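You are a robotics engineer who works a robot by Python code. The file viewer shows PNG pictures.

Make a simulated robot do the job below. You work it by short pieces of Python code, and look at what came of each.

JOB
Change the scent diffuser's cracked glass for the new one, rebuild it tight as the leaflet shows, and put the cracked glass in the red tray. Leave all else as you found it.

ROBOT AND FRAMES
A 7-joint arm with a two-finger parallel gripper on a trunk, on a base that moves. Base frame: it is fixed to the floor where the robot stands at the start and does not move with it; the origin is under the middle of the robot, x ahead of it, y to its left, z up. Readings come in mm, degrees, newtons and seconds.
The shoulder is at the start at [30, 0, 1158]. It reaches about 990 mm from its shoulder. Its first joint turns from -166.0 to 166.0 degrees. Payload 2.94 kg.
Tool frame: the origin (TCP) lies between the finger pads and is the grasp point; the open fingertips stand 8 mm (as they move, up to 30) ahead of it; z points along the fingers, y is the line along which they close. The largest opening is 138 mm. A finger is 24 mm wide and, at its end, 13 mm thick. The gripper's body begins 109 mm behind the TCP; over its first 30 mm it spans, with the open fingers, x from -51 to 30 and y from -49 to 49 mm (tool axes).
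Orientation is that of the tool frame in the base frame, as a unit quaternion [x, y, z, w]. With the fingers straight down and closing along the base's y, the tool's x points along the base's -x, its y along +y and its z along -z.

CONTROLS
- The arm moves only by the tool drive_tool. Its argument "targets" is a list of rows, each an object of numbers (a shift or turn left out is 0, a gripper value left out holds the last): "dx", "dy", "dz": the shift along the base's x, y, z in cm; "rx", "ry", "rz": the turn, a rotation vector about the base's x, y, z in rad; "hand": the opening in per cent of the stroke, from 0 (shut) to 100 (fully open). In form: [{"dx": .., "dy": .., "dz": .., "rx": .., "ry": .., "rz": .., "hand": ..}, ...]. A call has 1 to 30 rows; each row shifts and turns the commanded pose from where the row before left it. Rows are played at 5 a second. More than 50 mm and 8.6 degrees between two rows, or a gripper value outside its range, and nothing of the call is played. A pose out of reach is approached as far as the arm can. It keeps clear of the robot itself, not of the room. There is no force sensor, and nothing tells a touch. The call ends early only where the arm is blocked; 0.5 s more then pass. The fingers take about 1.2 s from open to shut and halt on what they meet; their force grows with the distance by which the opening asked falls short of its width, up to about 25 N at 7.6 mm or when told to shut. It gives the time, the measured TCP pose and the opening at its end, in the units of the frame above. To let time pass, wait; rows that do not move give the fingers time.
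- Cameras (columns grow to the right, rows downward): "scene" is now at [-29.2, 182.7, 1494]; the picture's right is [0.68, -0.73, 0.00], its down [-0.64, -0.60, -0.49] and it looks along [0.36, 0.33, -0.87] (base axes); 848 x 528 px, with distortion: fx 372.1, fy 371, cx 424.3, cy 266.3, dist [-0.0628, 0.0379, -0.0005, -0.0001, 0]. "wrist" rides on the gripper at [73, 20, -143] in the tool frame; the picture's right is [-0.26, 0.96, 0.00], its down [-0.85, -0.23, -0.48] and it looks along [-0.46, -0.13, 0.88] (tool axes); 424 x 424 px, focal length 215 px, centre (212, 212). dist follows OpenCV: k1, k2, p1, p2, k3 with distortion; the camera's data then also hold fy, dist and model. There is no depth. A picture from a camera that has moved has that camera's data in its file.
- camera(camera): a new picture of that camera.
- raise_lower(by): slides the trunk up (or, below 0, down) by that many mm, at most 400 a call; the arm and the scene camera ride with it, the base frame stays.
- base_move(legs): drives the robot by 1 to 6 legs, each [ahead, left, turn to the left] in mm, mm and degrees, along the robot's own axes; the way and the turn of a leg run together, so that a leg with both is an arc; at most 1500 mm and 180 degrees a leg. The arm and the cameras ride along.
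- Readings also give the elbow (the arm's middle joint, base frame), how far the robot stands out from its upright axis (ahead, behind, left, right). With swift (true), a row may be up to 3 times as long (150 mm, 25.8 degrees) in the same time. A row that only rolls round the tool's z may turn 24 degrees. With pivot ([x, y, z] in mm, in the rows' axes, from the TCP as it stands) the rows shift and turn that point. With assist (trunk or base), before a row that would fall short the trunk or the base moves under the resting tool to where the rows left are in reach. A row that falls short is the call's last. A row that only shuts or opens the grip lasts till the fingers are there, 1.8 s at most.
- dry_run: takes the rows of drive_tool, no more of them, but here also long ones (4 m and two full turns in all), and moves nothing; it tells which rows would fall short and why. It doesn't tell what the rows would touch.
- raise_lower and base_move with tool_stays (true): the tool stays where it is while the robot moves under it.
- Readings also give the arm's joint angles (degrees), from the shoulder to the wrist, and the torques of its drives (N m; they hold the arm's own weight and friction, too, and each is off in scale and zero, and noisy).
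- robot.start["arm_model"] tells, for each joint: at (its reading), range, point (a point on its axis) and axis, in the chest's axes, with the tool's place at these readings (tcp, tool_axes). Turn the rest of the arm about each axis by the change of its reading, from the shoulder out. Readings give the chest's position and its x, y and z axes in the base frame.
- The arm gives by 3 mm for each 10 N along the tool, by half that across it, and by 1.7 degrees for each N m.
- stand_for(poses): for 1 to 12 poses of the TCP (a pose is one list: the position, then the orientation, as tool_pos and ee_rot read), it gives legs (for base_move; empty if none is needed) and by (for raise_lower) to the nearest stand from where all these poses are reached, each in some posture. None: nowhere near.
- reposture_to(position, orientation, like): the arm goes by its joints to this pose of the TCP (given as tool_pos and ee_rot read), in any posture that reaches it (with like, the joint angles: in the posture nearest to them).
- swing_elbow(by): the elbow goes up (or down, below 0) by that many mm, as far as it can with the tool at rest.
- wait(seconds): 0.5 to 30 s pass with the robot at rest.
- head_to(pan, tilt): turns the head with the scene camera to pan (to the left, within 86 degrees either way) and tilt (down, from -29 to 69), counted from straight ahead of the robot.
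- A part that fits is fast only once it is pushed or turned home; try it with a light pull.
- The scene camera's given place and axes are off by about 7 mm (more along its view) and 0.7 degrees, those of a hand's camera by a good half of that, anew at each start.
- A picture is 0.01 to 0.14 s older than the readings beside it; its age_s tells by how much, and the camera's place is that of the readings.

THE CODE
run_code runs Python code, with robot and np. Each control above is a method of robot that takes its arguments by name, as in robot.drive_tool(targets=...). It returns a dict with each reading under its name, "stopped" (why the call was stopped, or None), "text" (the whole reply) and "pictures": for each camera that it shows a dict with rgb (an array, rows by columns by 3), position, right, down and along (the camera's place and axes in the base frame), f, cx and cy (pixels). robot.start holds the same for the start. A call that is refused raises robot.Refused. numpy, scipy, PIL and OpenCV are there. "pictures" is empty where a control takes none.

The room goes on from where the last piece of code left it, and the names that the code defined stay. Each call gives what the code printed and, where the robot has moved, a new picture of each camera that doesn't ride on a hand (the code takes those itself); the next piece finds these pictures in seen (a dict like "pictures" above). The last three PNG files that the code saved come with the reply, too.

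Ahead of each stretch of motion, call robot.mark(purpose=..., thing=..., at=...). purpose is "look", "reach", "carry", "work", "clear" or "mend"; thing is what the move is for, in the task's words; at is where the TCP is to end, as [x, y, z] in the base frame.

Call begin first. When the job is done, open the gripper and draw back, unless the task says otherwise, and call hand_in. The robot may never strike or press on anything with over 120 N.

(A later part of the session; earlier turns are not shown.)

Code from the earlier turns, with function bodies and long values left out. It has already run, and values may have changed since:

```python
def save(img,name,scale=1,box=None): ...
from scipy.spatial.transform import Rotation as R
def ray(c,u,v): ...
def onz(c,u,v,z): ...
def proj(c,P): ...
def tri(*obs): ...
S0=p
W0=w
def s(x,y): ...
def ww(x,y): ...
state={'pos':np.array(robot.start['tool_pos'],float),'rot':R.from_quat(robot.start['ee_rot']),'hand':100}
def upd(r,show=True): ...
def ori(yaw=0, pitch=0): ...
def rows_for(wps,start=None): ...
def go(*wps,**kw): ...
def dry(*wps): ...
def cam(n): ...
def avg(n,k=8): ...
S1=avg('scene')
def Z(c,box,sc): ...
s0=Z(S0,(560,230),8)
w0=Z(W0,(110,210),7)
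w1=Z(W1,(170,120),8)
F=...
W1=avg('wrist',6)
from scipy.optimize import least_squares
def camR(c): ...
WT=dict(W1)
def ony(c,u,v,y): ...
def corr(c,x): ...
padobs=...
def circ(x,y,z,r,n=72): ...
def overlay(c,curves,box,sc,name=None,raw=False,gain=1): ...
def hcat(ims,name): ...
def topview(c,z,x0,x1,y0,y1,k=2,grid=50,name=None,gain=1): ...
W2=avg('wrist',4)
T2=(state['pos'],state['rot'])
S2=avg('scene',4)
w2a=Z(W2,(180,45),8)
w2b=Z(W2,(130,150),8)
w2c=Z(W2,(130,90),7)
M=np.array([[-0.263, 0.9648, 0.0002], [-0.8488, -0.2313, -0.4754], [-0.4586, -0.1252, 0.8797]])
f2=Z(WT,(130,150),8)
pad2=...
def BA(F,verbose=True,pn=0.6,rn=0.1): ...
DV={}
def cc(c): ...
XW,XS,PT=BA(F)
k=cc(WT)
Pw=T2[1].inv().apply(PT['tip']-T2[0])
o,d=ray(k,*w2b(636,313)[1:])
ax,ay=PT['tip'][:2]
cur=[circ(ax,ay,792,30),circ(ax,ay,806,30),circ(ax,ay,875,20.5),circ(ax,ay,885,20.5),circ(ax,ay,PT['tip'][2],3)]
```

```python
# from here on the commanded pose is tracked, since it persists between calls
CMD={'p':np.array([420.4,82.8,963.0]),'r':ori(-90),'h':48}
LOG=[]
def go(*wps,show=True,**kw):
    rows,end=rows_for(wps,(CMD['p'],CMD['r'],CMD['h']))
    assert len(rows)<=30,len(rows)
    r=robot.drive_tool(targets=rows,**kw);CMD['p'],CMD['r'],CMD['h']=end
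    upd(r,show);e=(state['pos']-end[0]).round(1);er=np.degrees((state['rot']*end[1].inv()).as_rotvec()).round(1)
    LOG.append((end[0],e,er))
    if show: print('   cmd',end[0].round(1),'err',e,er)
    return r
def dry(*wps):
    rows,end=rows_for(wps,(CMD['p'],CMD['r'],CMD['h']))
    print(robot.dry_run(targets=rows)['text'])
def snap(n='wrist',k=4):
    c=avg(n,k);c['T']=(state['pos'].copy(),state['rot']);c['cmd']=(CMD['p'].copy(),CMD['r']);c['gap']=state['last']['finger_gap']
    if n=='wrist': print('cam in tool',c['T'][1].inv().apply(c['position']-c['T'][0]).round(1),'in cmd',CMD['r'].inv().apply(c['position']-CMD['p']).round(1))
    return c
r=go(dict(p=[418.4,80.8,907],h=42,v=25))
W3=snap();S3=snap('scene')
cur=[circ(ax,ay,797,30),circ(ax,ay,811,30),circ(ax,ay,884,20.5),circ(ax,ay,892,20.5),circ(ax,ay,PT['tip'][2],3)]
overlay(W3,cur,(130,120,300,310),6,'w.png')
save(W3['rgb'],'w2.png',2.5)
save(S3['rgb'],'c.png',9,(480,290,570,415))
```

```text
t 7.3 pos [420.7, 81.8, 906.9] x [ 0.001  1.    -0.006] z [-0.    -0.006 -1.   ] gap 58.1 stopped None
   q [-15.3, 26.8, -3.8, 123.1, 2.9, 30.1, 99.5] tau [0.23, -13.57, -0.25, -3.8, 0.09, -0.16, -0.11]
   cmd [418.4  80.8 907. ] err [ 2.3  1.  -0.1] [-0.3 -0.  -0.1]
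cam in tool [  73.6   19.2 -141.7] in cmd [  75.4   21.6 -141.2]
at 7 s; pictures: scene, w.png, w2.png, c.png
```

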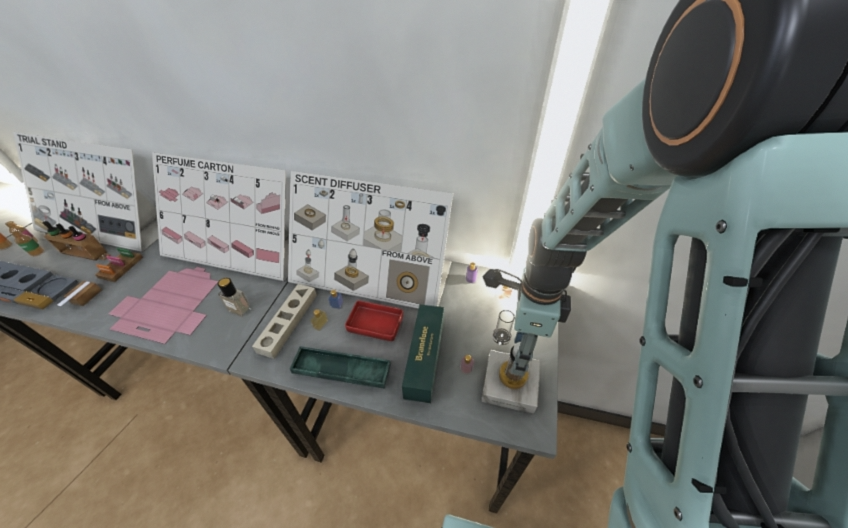

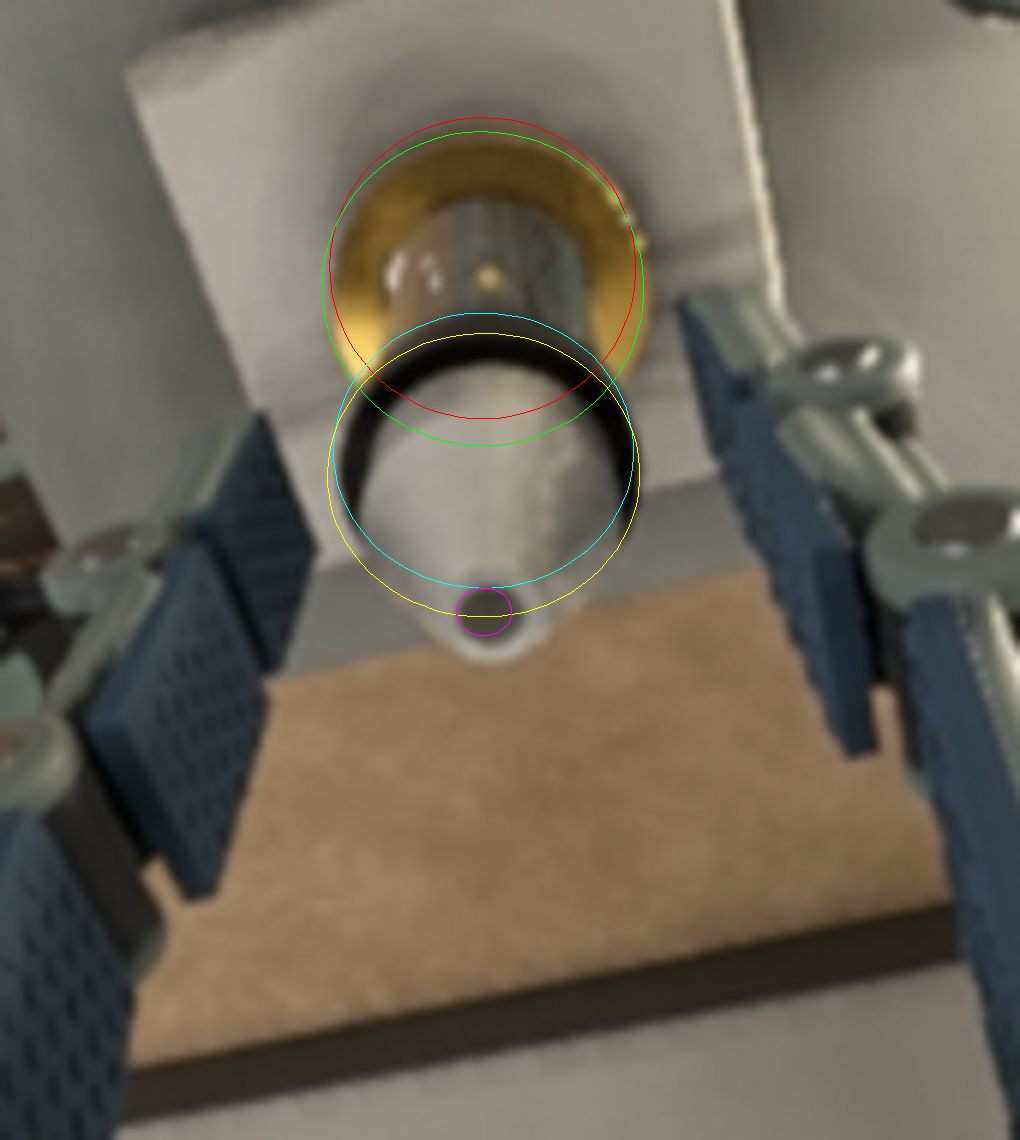

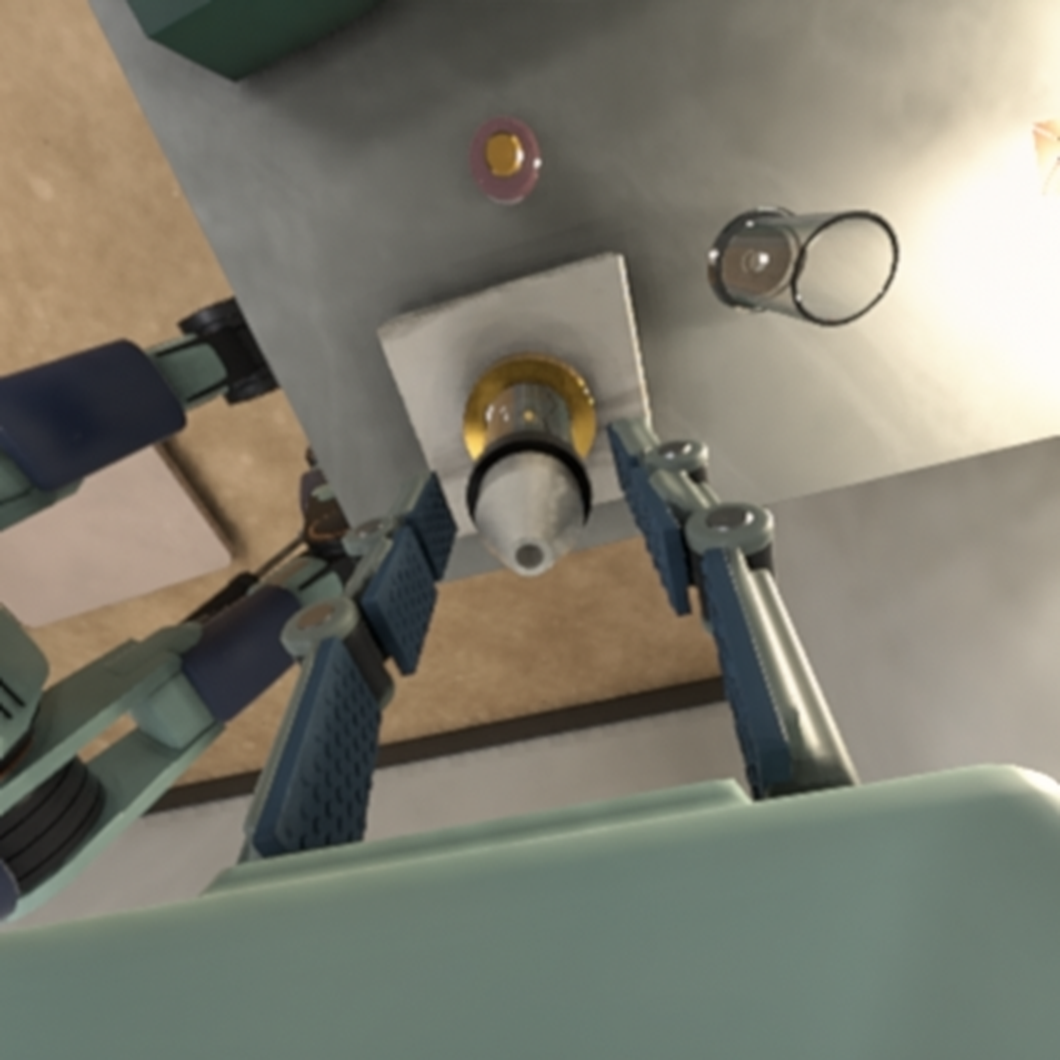

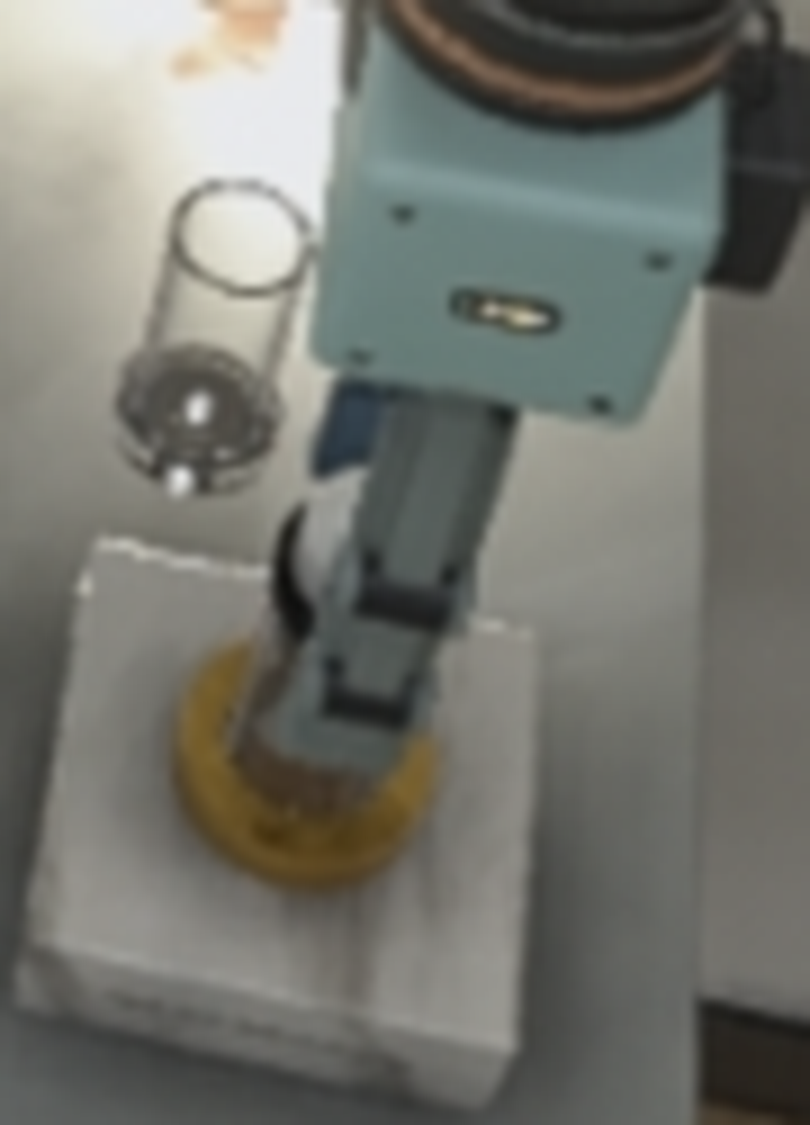

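```python
save(W3['rgb'],'a.png',7,(180,35,370,140))
save(W3['rgb'],'b.png',10,(145,120,265,240))
print(state['last']['text'])
```

```text
t: 7.3
tool_pos: [420.7, 81.8, 906.9]
ee_rot: [0.708, 0.707, -0.002, 0.002]
finger_gap: 58.1
joint angles: [-15.3, 26.8, -3.8, 123.1, 2.9, 30.1, 99.5]
joint torques: [0.23, -13.57, -0.25, -3.8, 0.09, -0.16, -0.11]
elbow: [217.7, 50.3, 1462.3]
joints allow a turn about the tool's z of: [130.0, -330.0]
trunk travel left (down, up): [-378.0, 76.0]
robot x, y, heading: [3.1, 2.8, -0.1]
stands out: [471.0, 283.0, 283.0, 283.0]
chest position: [0.7, 0.4, 1158.3]
chest axes: [[1.0, 0.0, 0.0001], [0.0, 1.0, 0.0], [-0.0001, 0.0, 1.0]]
head pan, tilt: [15.1, 45.0]
at 7 s; pictures: a.png, b.png
```

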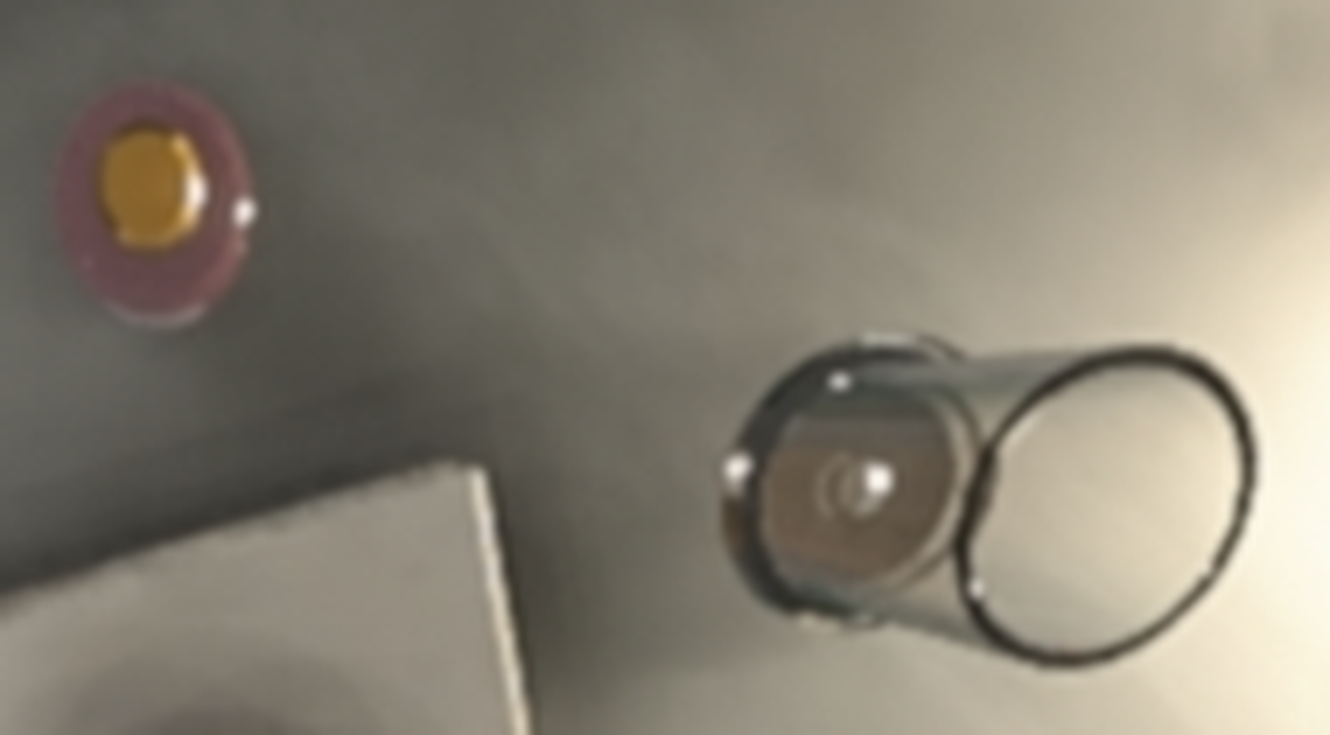

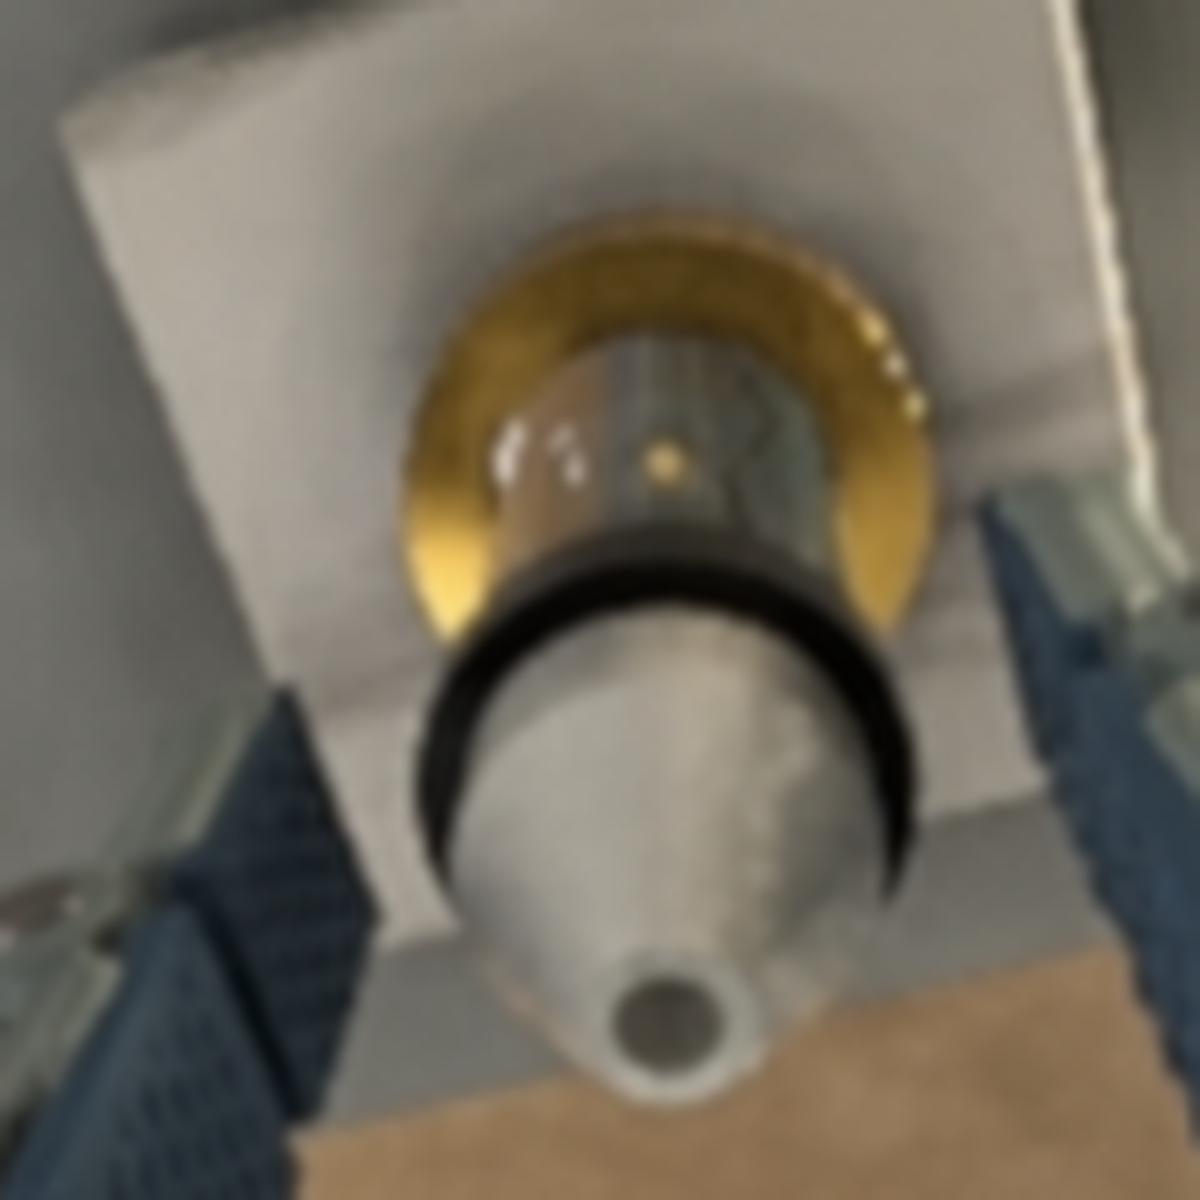

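```python
w3a=Z(W3,(180,35),7);w3b=Z(W3,(145,120),10)
F['tip'].append(w3b(668,1024));F['ngtop'].append(w3a(1105,505));F['pink'].append(w3a(151,186))
F['cNL'].append(w3b(56,122));F['cFL'].append(w3a(484,458))
F['pin']=[w3b(664,463),w2b(639,25),w1(404,428)]
for pn,rn in((0.6,0.1),(1.2,0.25)):
    XW,XS,PT=BA(F,pn=pn,rn=rn)
for kx in F:
    print(kx,[tuple((proj(cc(c),PT[kx])[0]-[u,v]).round(1)) for c,u,v in F[kx]])
k=cc(WT);print(k['position'])
def tool_of(c):
    # true tool pose implied by the adjusted camera
    a=cc(c);b=cc(WT);Rt=camR(a)@camR(b).T
    return a['position']-Rt@b['position'],R.from_matrix(Rt)
for c in(W0,W1,W2,W3):
    t=tool_of(c);print(t[0].round(1),t[1].as_matrix()[:,2].round(3),'tip in tool',t[1].inv().apply(PT['tip']-t[0]).round(1))
ax,ay=PT['tip'][:2]
cur=[circ(ax,ay,797,30),circ(ax,ay,811,30),circ(ax,ay,882,20),circ(ax,ay,890,20),circ(ax,ay,PT['tip'][2],3)]
hcat([overlay(W3,cur,(175,130,250,235),9),overlay(W0,cur,(130,245,180,315),12)],'b.png')
```

```text
wrist [ 0.66  3.3   5.33  0.25 -0.06  0.56] scene [-0.34  0.8  -1.22 -0.12 -0.15  0.65] pad [ 11.5  10.6  10.4   6.7 -26.1 -65.5  18.9] rms 1.0
[[ 0.09 -0.05 -0.04  0.01  0.02 -0.03]
 [-0.28  0.4  -0.29 -0.21 -0.08  0.02]
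 [-0.09  0.06  0.02 -0.02 -0.03  0.05]
 [-0.06 -0.65 -0.06  0.07 -0.02  0.02]
 [ 0.62 -0.3  -0.16  0.01  0.09 -0.04]
 [-0.21 -0.08  0.26 -0.   -0.02  0.  ]]
tip [420.1  81.1 925.2]
ngtop [541.4 113.3 842. ]
pink [439.1 180.4 801.7]
cFL [476.7 136.  794.7]
cFR [475.1  28.4 795.5]
cNR [366.   27.4 796.3]
cNL [366.4 135.  795.1]
pin [420.9  82.6 802.9]
wrist [0.4  3.53 5.31 0.31 0.03 0.55] scene [ 0.27  1.21 -0.36 -0.08 -0.15  0.57] pad [ 11.5  10.6  10.4   6.6 -26.2 -65.5  18.8] rms 0.95
[[ 0.13  0.04 -0.07 -0.01  0.02 -0.04]
 [-0.36  0.51 -0.5  -0.31 -0.13  0.07]
 [-0.12  0.02  0.05 -0.01 -0.05  0.16]
 [ 0.09 -0.66 -0.03  0.01 -0.07  0.05]
 [ 0.54 -0.46 -0.17 -0.05  0.13 -0.16]
 [-0.19  0.02  0.4   0.02 -0.02 -0.02]]
tip [420.1  81.3 925.8]
ngtop [541.  113.5 843. ]
pink [439.  180.3 802.7]
cFL [476.5 136.1 795.7]
cFR [474.9  28.7 796.5]
cNR [366.3  27.5 796.9]
cNL [366.7 134.9 795.8]
pin [421.   82.7 803.3]
tip [(np.float64(0.1), np.float64(0.0)), (np.float64(-0.2), np.float64(0.1)), (np.float64(0.0), np.float64(-0.1)), (np.float64(0.0), np.float64(-0.3)), (np.float64(0.1), np.float64(-0.2)), (np.float64(-0.0), np.float64(0.0))]
ngtop [(np.float64(0.1), np.float64(0.2)), (np.float64(-0.2), np.float64(-0.1)), (np.float64(0.1), np.float64(0.0)), (np.float64(0.2), np.float64(0.0)), (np.float64(0.0), np.float64(-0.2)), (np.float64(-0.0), np.float64(0.0))]
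pink [(np.float64(-0.1), np.float64(0.2)), (np.float64(-0.2), np.float64(0.2)), (np.float64(0.5), np.float64(0.2)), (np.float64(-0.7), np.float64(0.2)), (np.float64(-0.1), np.float64(-0.5)), (np.float64(-0.1), np.float64(-0.1))]
cFL [(np.float64(-0.3), np.float64(-0.5)), (np.float64(0.7), np.float64(-0.1)), (np.float64(-0.3), np.float64(-0.2)), (np.float64(-0.2), np.float64(0.1)), (np.float64(0.0), np.float64(0.3)), (np.float64(-0.1), np.float64(0.2))]
cFR [(np.float64(-0.1), np.float64(0.0)), (np.float64(-0.1), np.float64(0.0))]
cNR [(np.float64(0.1), np.float64(-0.1)), (np.float64(-0.2), np.float64(0.2)), (np.float64(-0.0), np.float64(0.4)), (np.float64(-0.1), np.float64(0.1)), (np.float64(-0.1), np.float64(-0.3))]
cNL [(np.float64(0.1), np.float64(0.0)), (np.float64(0.6), np.float64(-0.2)), (np.float64(-0.1), np.float64(-0.3)), (np.float64(0.7), np.float64(-0.3)), (np.float64(0.1), np.float64(1.3)), (np.float64(0.1), np.float64(0.1))]
pin [(np.float64(0.0), np.float64(-0.3)), (np.float64(-0.0), np.float64(1.1)), (np.float64(0.1), np.float64(-0.1))]
[  66.67002584   18.70203305 -139.3085425 ]
[ 208.1  282.9 1042.2] [-0.019 -0.029 -0.999] tip in tool [-221.  -190.8  118.2]
[ 373.5   79.8 1022.6] [-0.004 -0.002 -1.   ] tip in tool [-47.    1.6  96.7]
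[421.7  83.  963.2] [ 0.005 -0.005 -1.   ] tip in tool [-1.5 -1.8 37.5]
[420.3  83.3 905.8] [ 0.002 -0.004 -1.   ] tip in tool [ -2.1  -0.2 -19.9]
at 7 s; pictures: b.png
```

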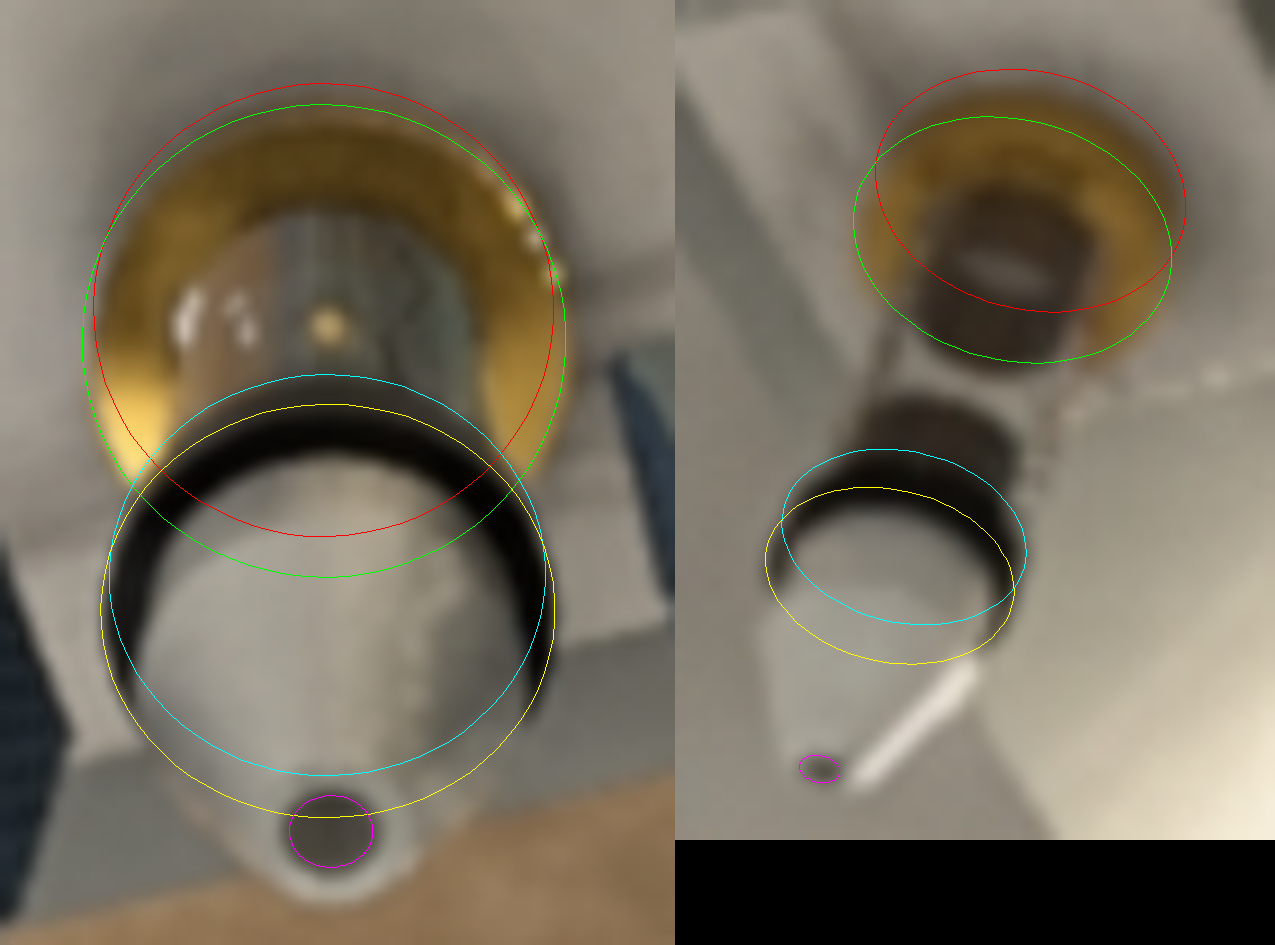

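```python
r=go(dict(p=CMD['p']+[0,-1.5,0],h=36),dict(h=18),dict(n=1))
W4=snap()
robot.mark(purpose='work',thing="diffuser's black stopper with its nozzle",at=[420,81,920])
r=go(dict(p=CMD['p']+[0,0,12],v=4))
W5=snap();S5=snap('scene')
hcat([overlay(W4,[],(130,80,300,260),4),overlay(W5,[],(130,80,300,260),4)],'w.png')
hcat([overlay(S3,[],(470,310,560,420),7),overlay(S5,[],(470,310,560,420),7)],'c.png')
```

```text
t 8.5 pos [420.1, 82.4, 906.2] x [ 0.001  1.    -0.006] z [-0.    -0.006 -1.   ] gap 40.8 stopped None
   q [-15.2, 26.8, -3.8, 123.1, 2.9, 30.0, 99.3] tau [-0.02, -13.31, -0.32, -3.95, 0.11, -0.07, -0.04]
   cmd [418.4  79.3 907. ] err [ 1.7  3.1 -0.8] [-0.3 -0.  -0.1]
cam in tool [  72.2   19.1 -143.4] in cmd [  76.1   20.9 -142.2]
t 9.5 pos [418.8, 79.6, 918.0] x [ 0.001  1.    -0.004] z [ 0.001 -0.004 -1.   ] gap 40.8 stopped None
   q [-15.3, 24.9, -4.1, 123.3, 2.7, 31.8, 99.3] tau [-0.07, -13.53, -0.38, -4.2, 0.07, 0.05, -0.05]
   cmd [418.4  79.3 919. ] err [ 0.4  0.3 -1. ] [-0.2 -0.1 -0.1]
cam in tool [  73.6   19.2 -143.4] in cmd [  74.5   19.5 -142.1]
at 9 s; pictures: scene, w.png, c.png
```

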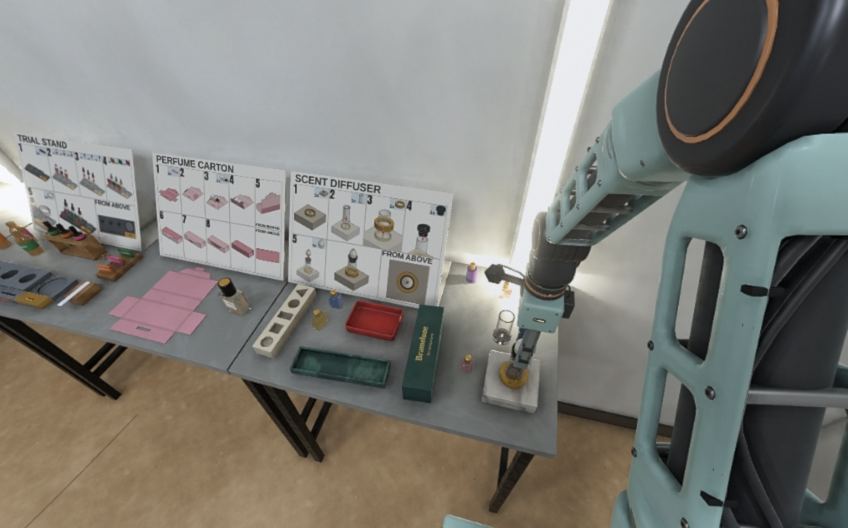

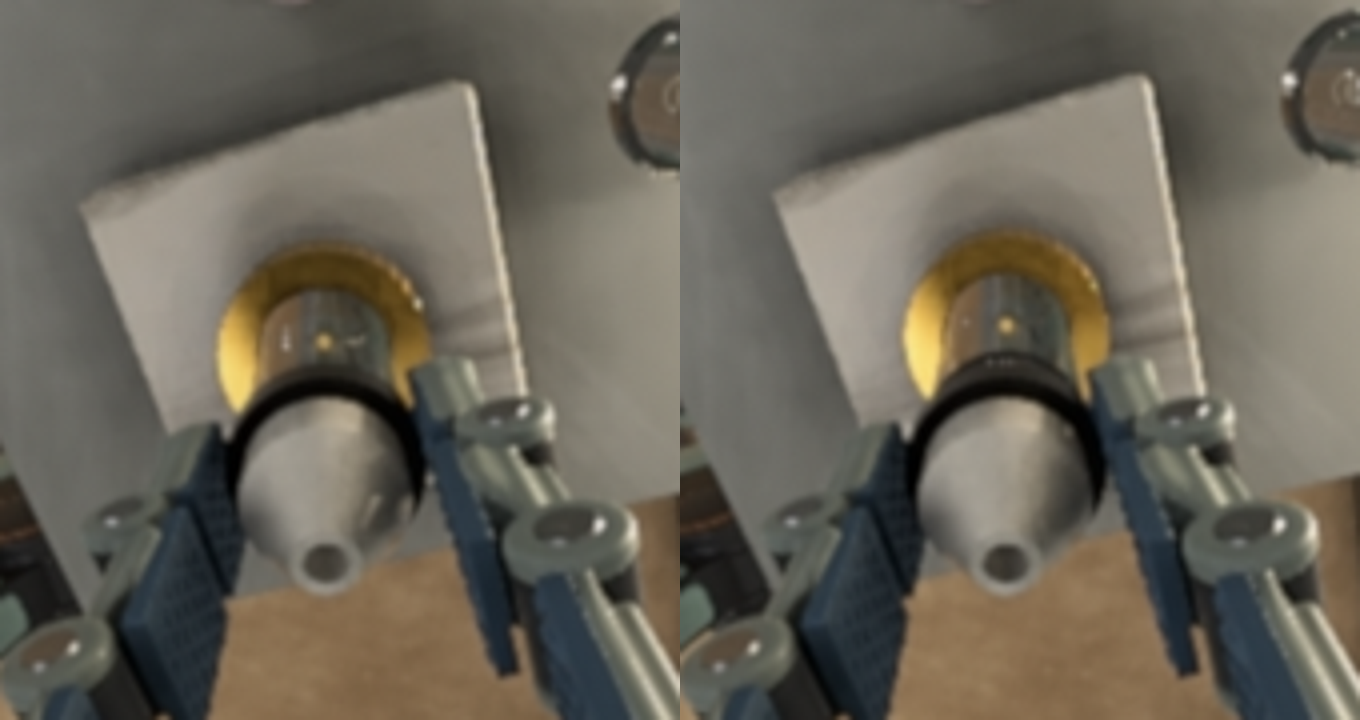

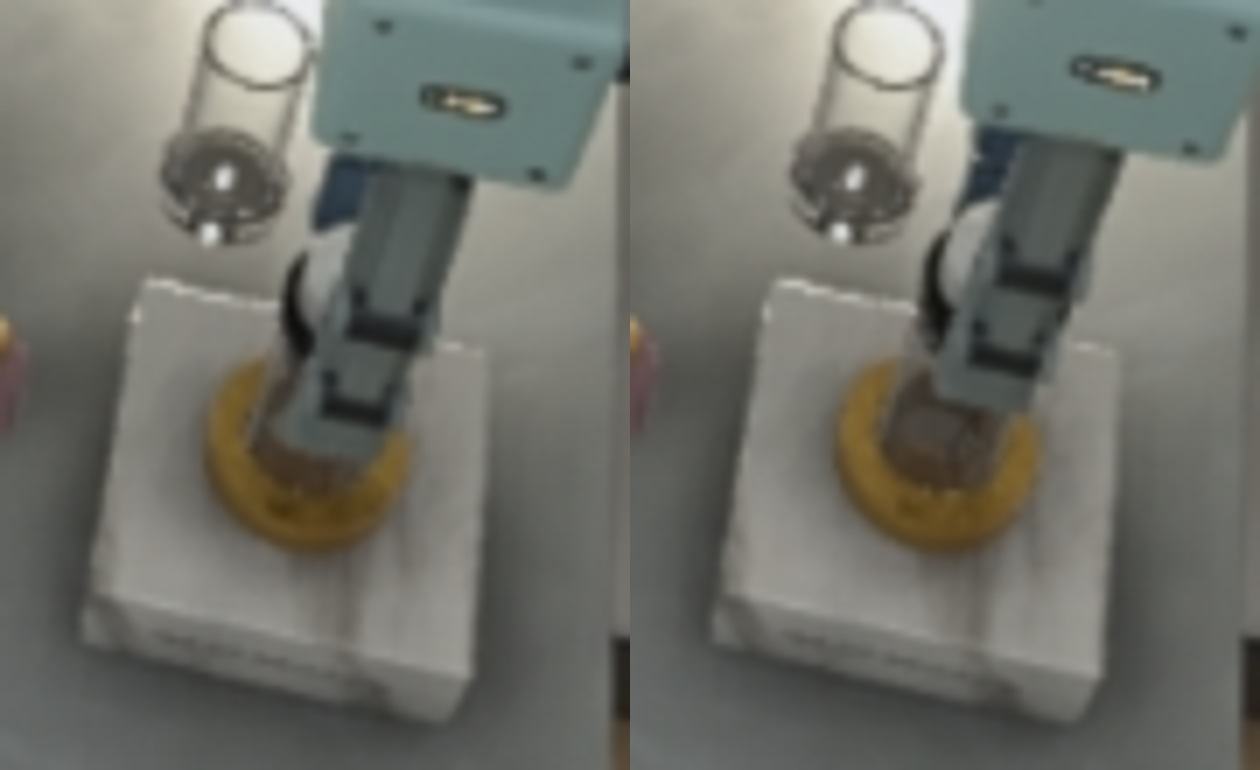

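```python
robot.mark(purpose='carry',thing="diffuser's black stopper with its nozzle",at=[530,200,795])
r=go(dict(p=[418.4,79.3,948],v=15),dict(p=[450,115,950]),dict(p=[510,182,915]),dict(p=[530,200,870]),dict(p=[530,200,820],v=25))
W6=snap();S6=snap('scene')
save(W6['rgb'],'w.png',2.5)
save(S6['rgb'],'c.png',9,(430,280,560,420))
cur=[circ(ax,ay,885,20.5),circ(ax,ay,893,20.5),circ(ax,ay,867,16),circ(ax,ay,801,29.5),circ(ax,ay,815,29.5)]
hcat([overlay(S1,cur,(490,335,545,400),12,gain=1.6),overlay(W0,cur,(130,245,180,315),12,gain=1.6)],'a.png')
print('table corner',tri((cc(W1),360/2.5,281/2.5),(cc(S1),556.5,454.5),(cc(W2),447/2.5,540/2.5)))
```

```text
t 12.1 pos [531.1, 198.3, 820.0] x [ 0.001  1.    -0.004] z [ 0.001 -0.004 -1.   ] gap 40.8 stopped None
   q [-23.3, 51.9, -2.2, 91.9, 2.4, 36.2, 110.1] tau [0.34, -19.55, -0.25, -4.76, 0.11, -0.15, -0.14]
   cmd [530. 200. 820.] err [ 1.1 -1.7  0. ] [-0.2 -0.1 -0.1]
cam in tool [  73.    19.8 -142.2] in cmd [  71.9   20.8 -141.9]
table corner (array([309.1, -33.2, 717.3]), [14.4, 4.9, 12.8])
at 12 s; pictures: scene, w.png, c.png, a.png
```

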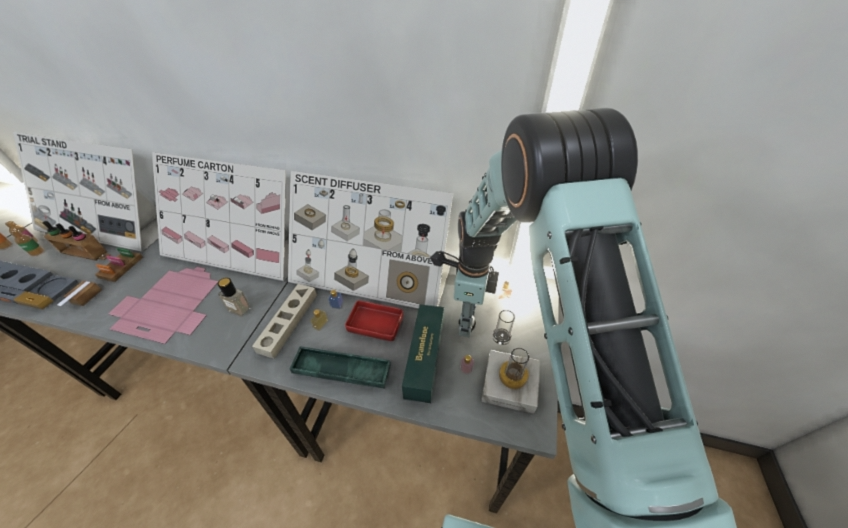

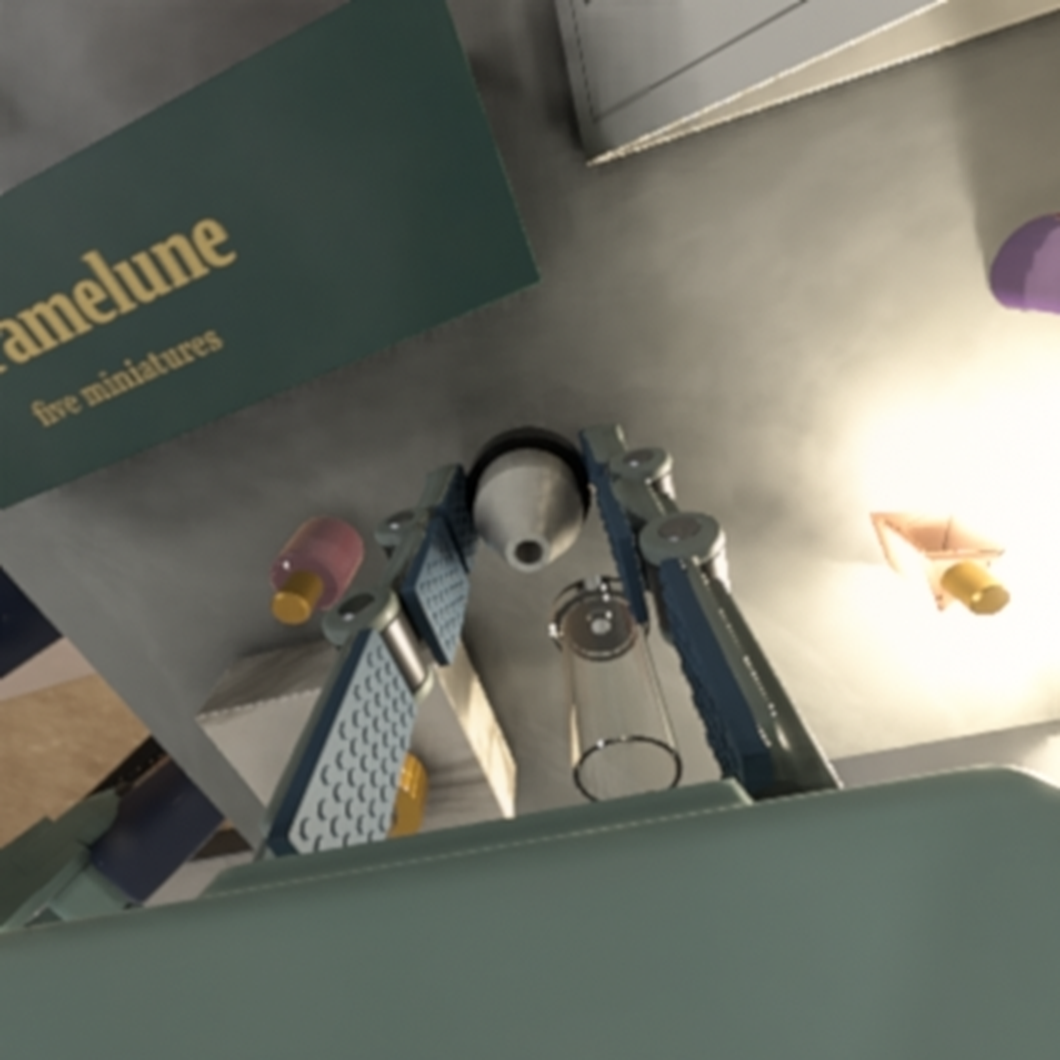

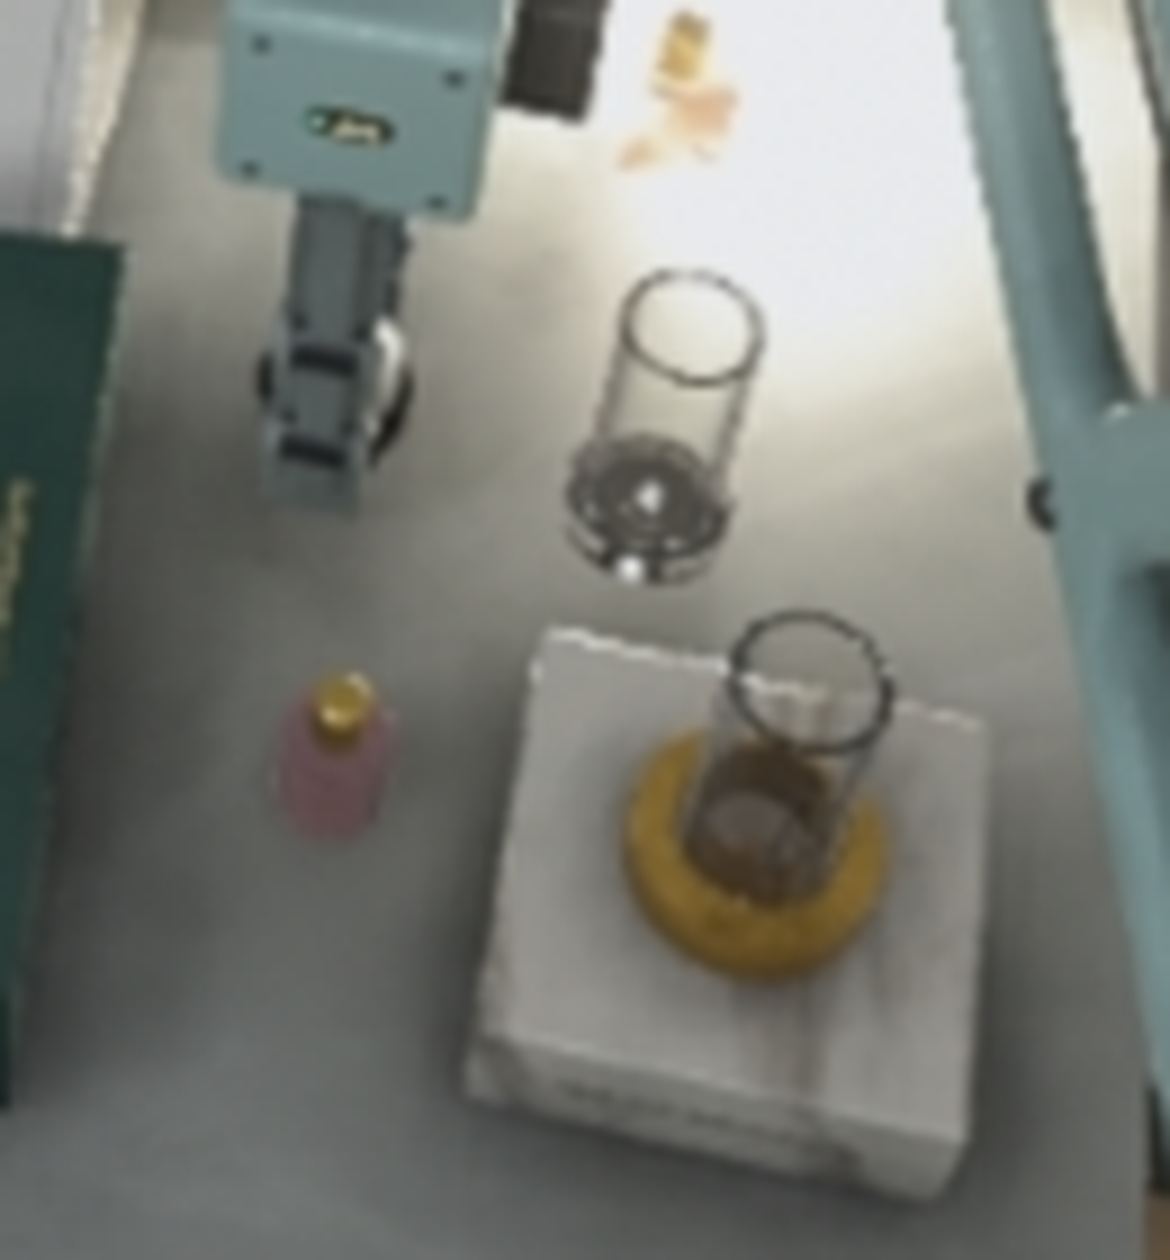

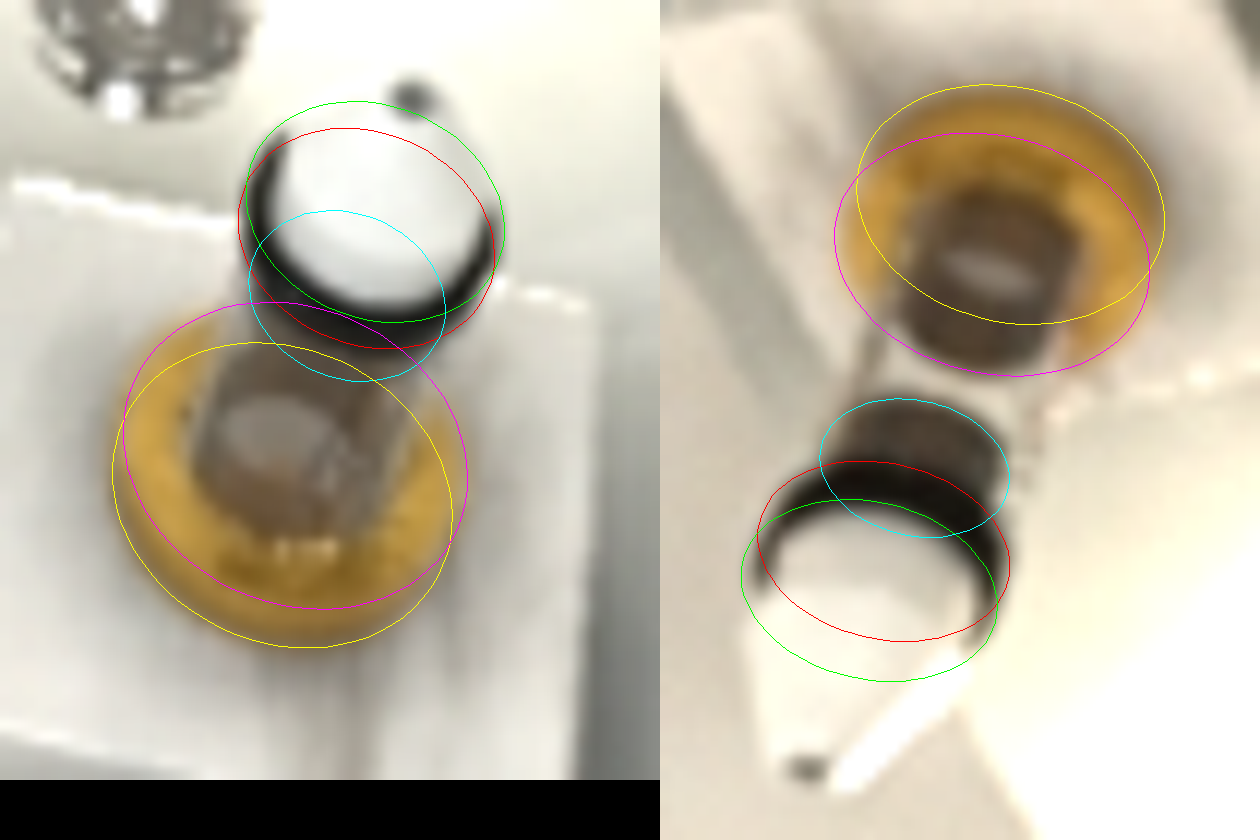

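```python
def zat(c,u,v,xy):
    o,d=ray(cc(c),u,v);t=np.dot(np.array(xy)-o[:2],d[:2])/np.dot(d[:2],d[:2]);P=o+t*d;return P.round(1)
print(zat(S6,430+935/9,280+1200/9,PT['cNR'][:2]),zat(S6,430+466/9,280+1095/9,PT['cNL'][:2]))
print(zat(*w0(455,128),PT['cNL'][:2]),zat(*s0(100,775),PT['cNL'][:2]),zat(*s0(480,1053),PT['cNR'][:2]))
cur=[np.array([[*PT[k][:2],z] for k in('cNL','cFL','cFR','cNR','cNL')]) for z in(796,756)]+[circ(*PT['ngtop'],18),circ(*PT['ngtop'][:2],756,22),circ(*PT['ngtop'][:2],762,22),[PT['pink']]]
overlay(W6,cur,(60,190,290,340),6,'w.png',gain=1.3)
```

```text
[366.1  27.1 766.5] [366.6 134.7 763.5]
[366.4 134.6 760.4] [366.8 136.4 763.8] [366.1  27.  767.8]
at 12 s; pictures: w.png
```

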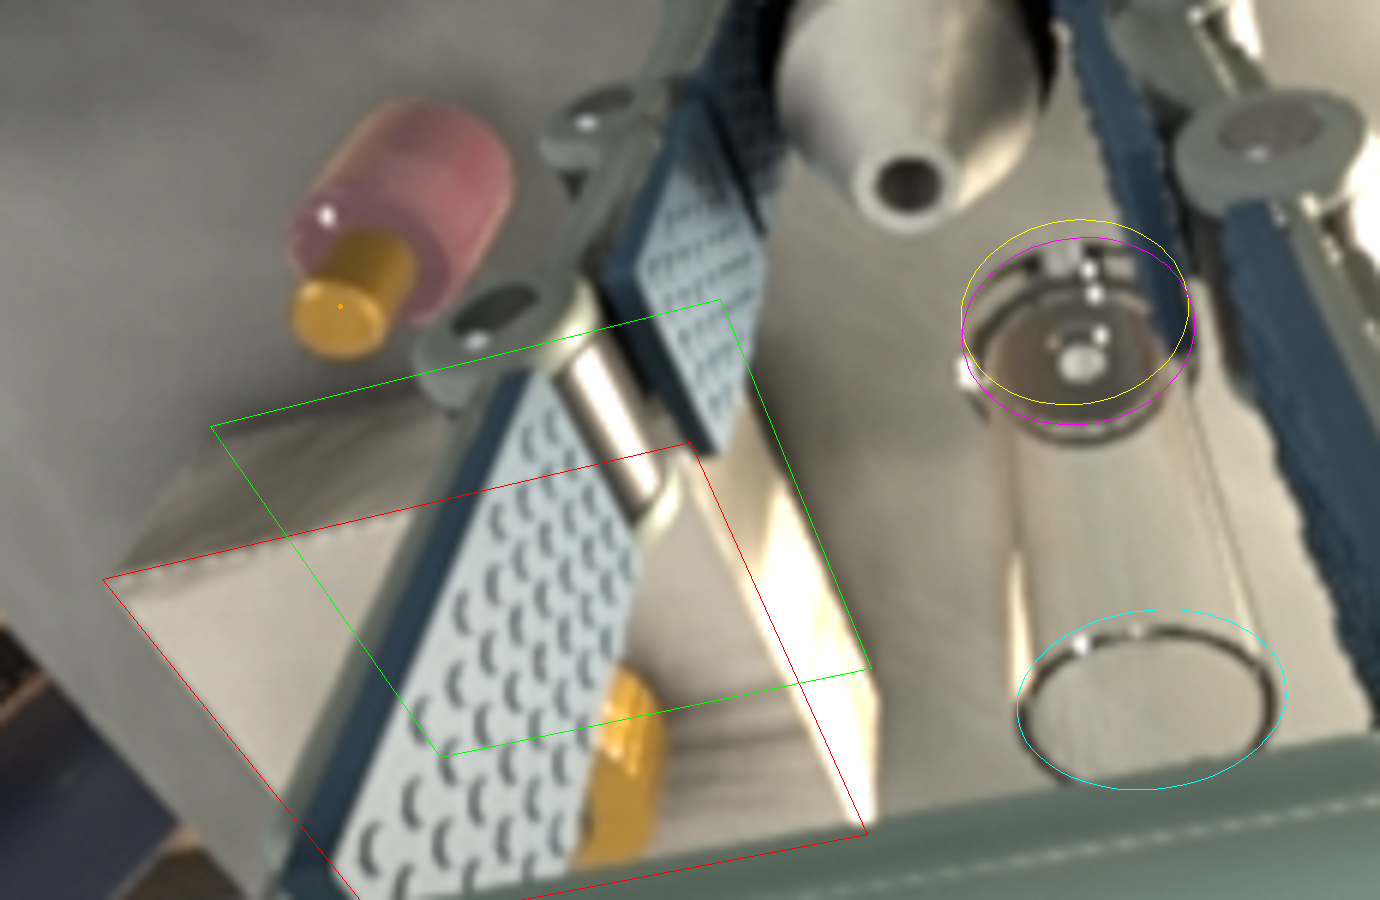

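```python
ims=[overlay(W1,[],(130,98,170,138),10,gain=1.2),overlay(S1,[],(535,435,575,475),10,gain=1.2),overlay(S0,[],(600,385,640,425),10,gain=1.2)]
hcat(ims,'a.png')
ims=[overlay(W1,[],(335,60,385,125),7,gain=1.7),overlay(W2,[],(80,5,130,55),7,gain=1.7),overlay(W3,[],(50,0,110,50),7,gain=1.7),overlay(S1,[],(395,375,440,410),7,gain=1.7)]
hcat(ims,'b.png')
overlay(W6,[],(70,195,290,340),6,'w.png',gain=1.3)
```

```text
at 12 s; pictures: a.png, b.png, w.png
```

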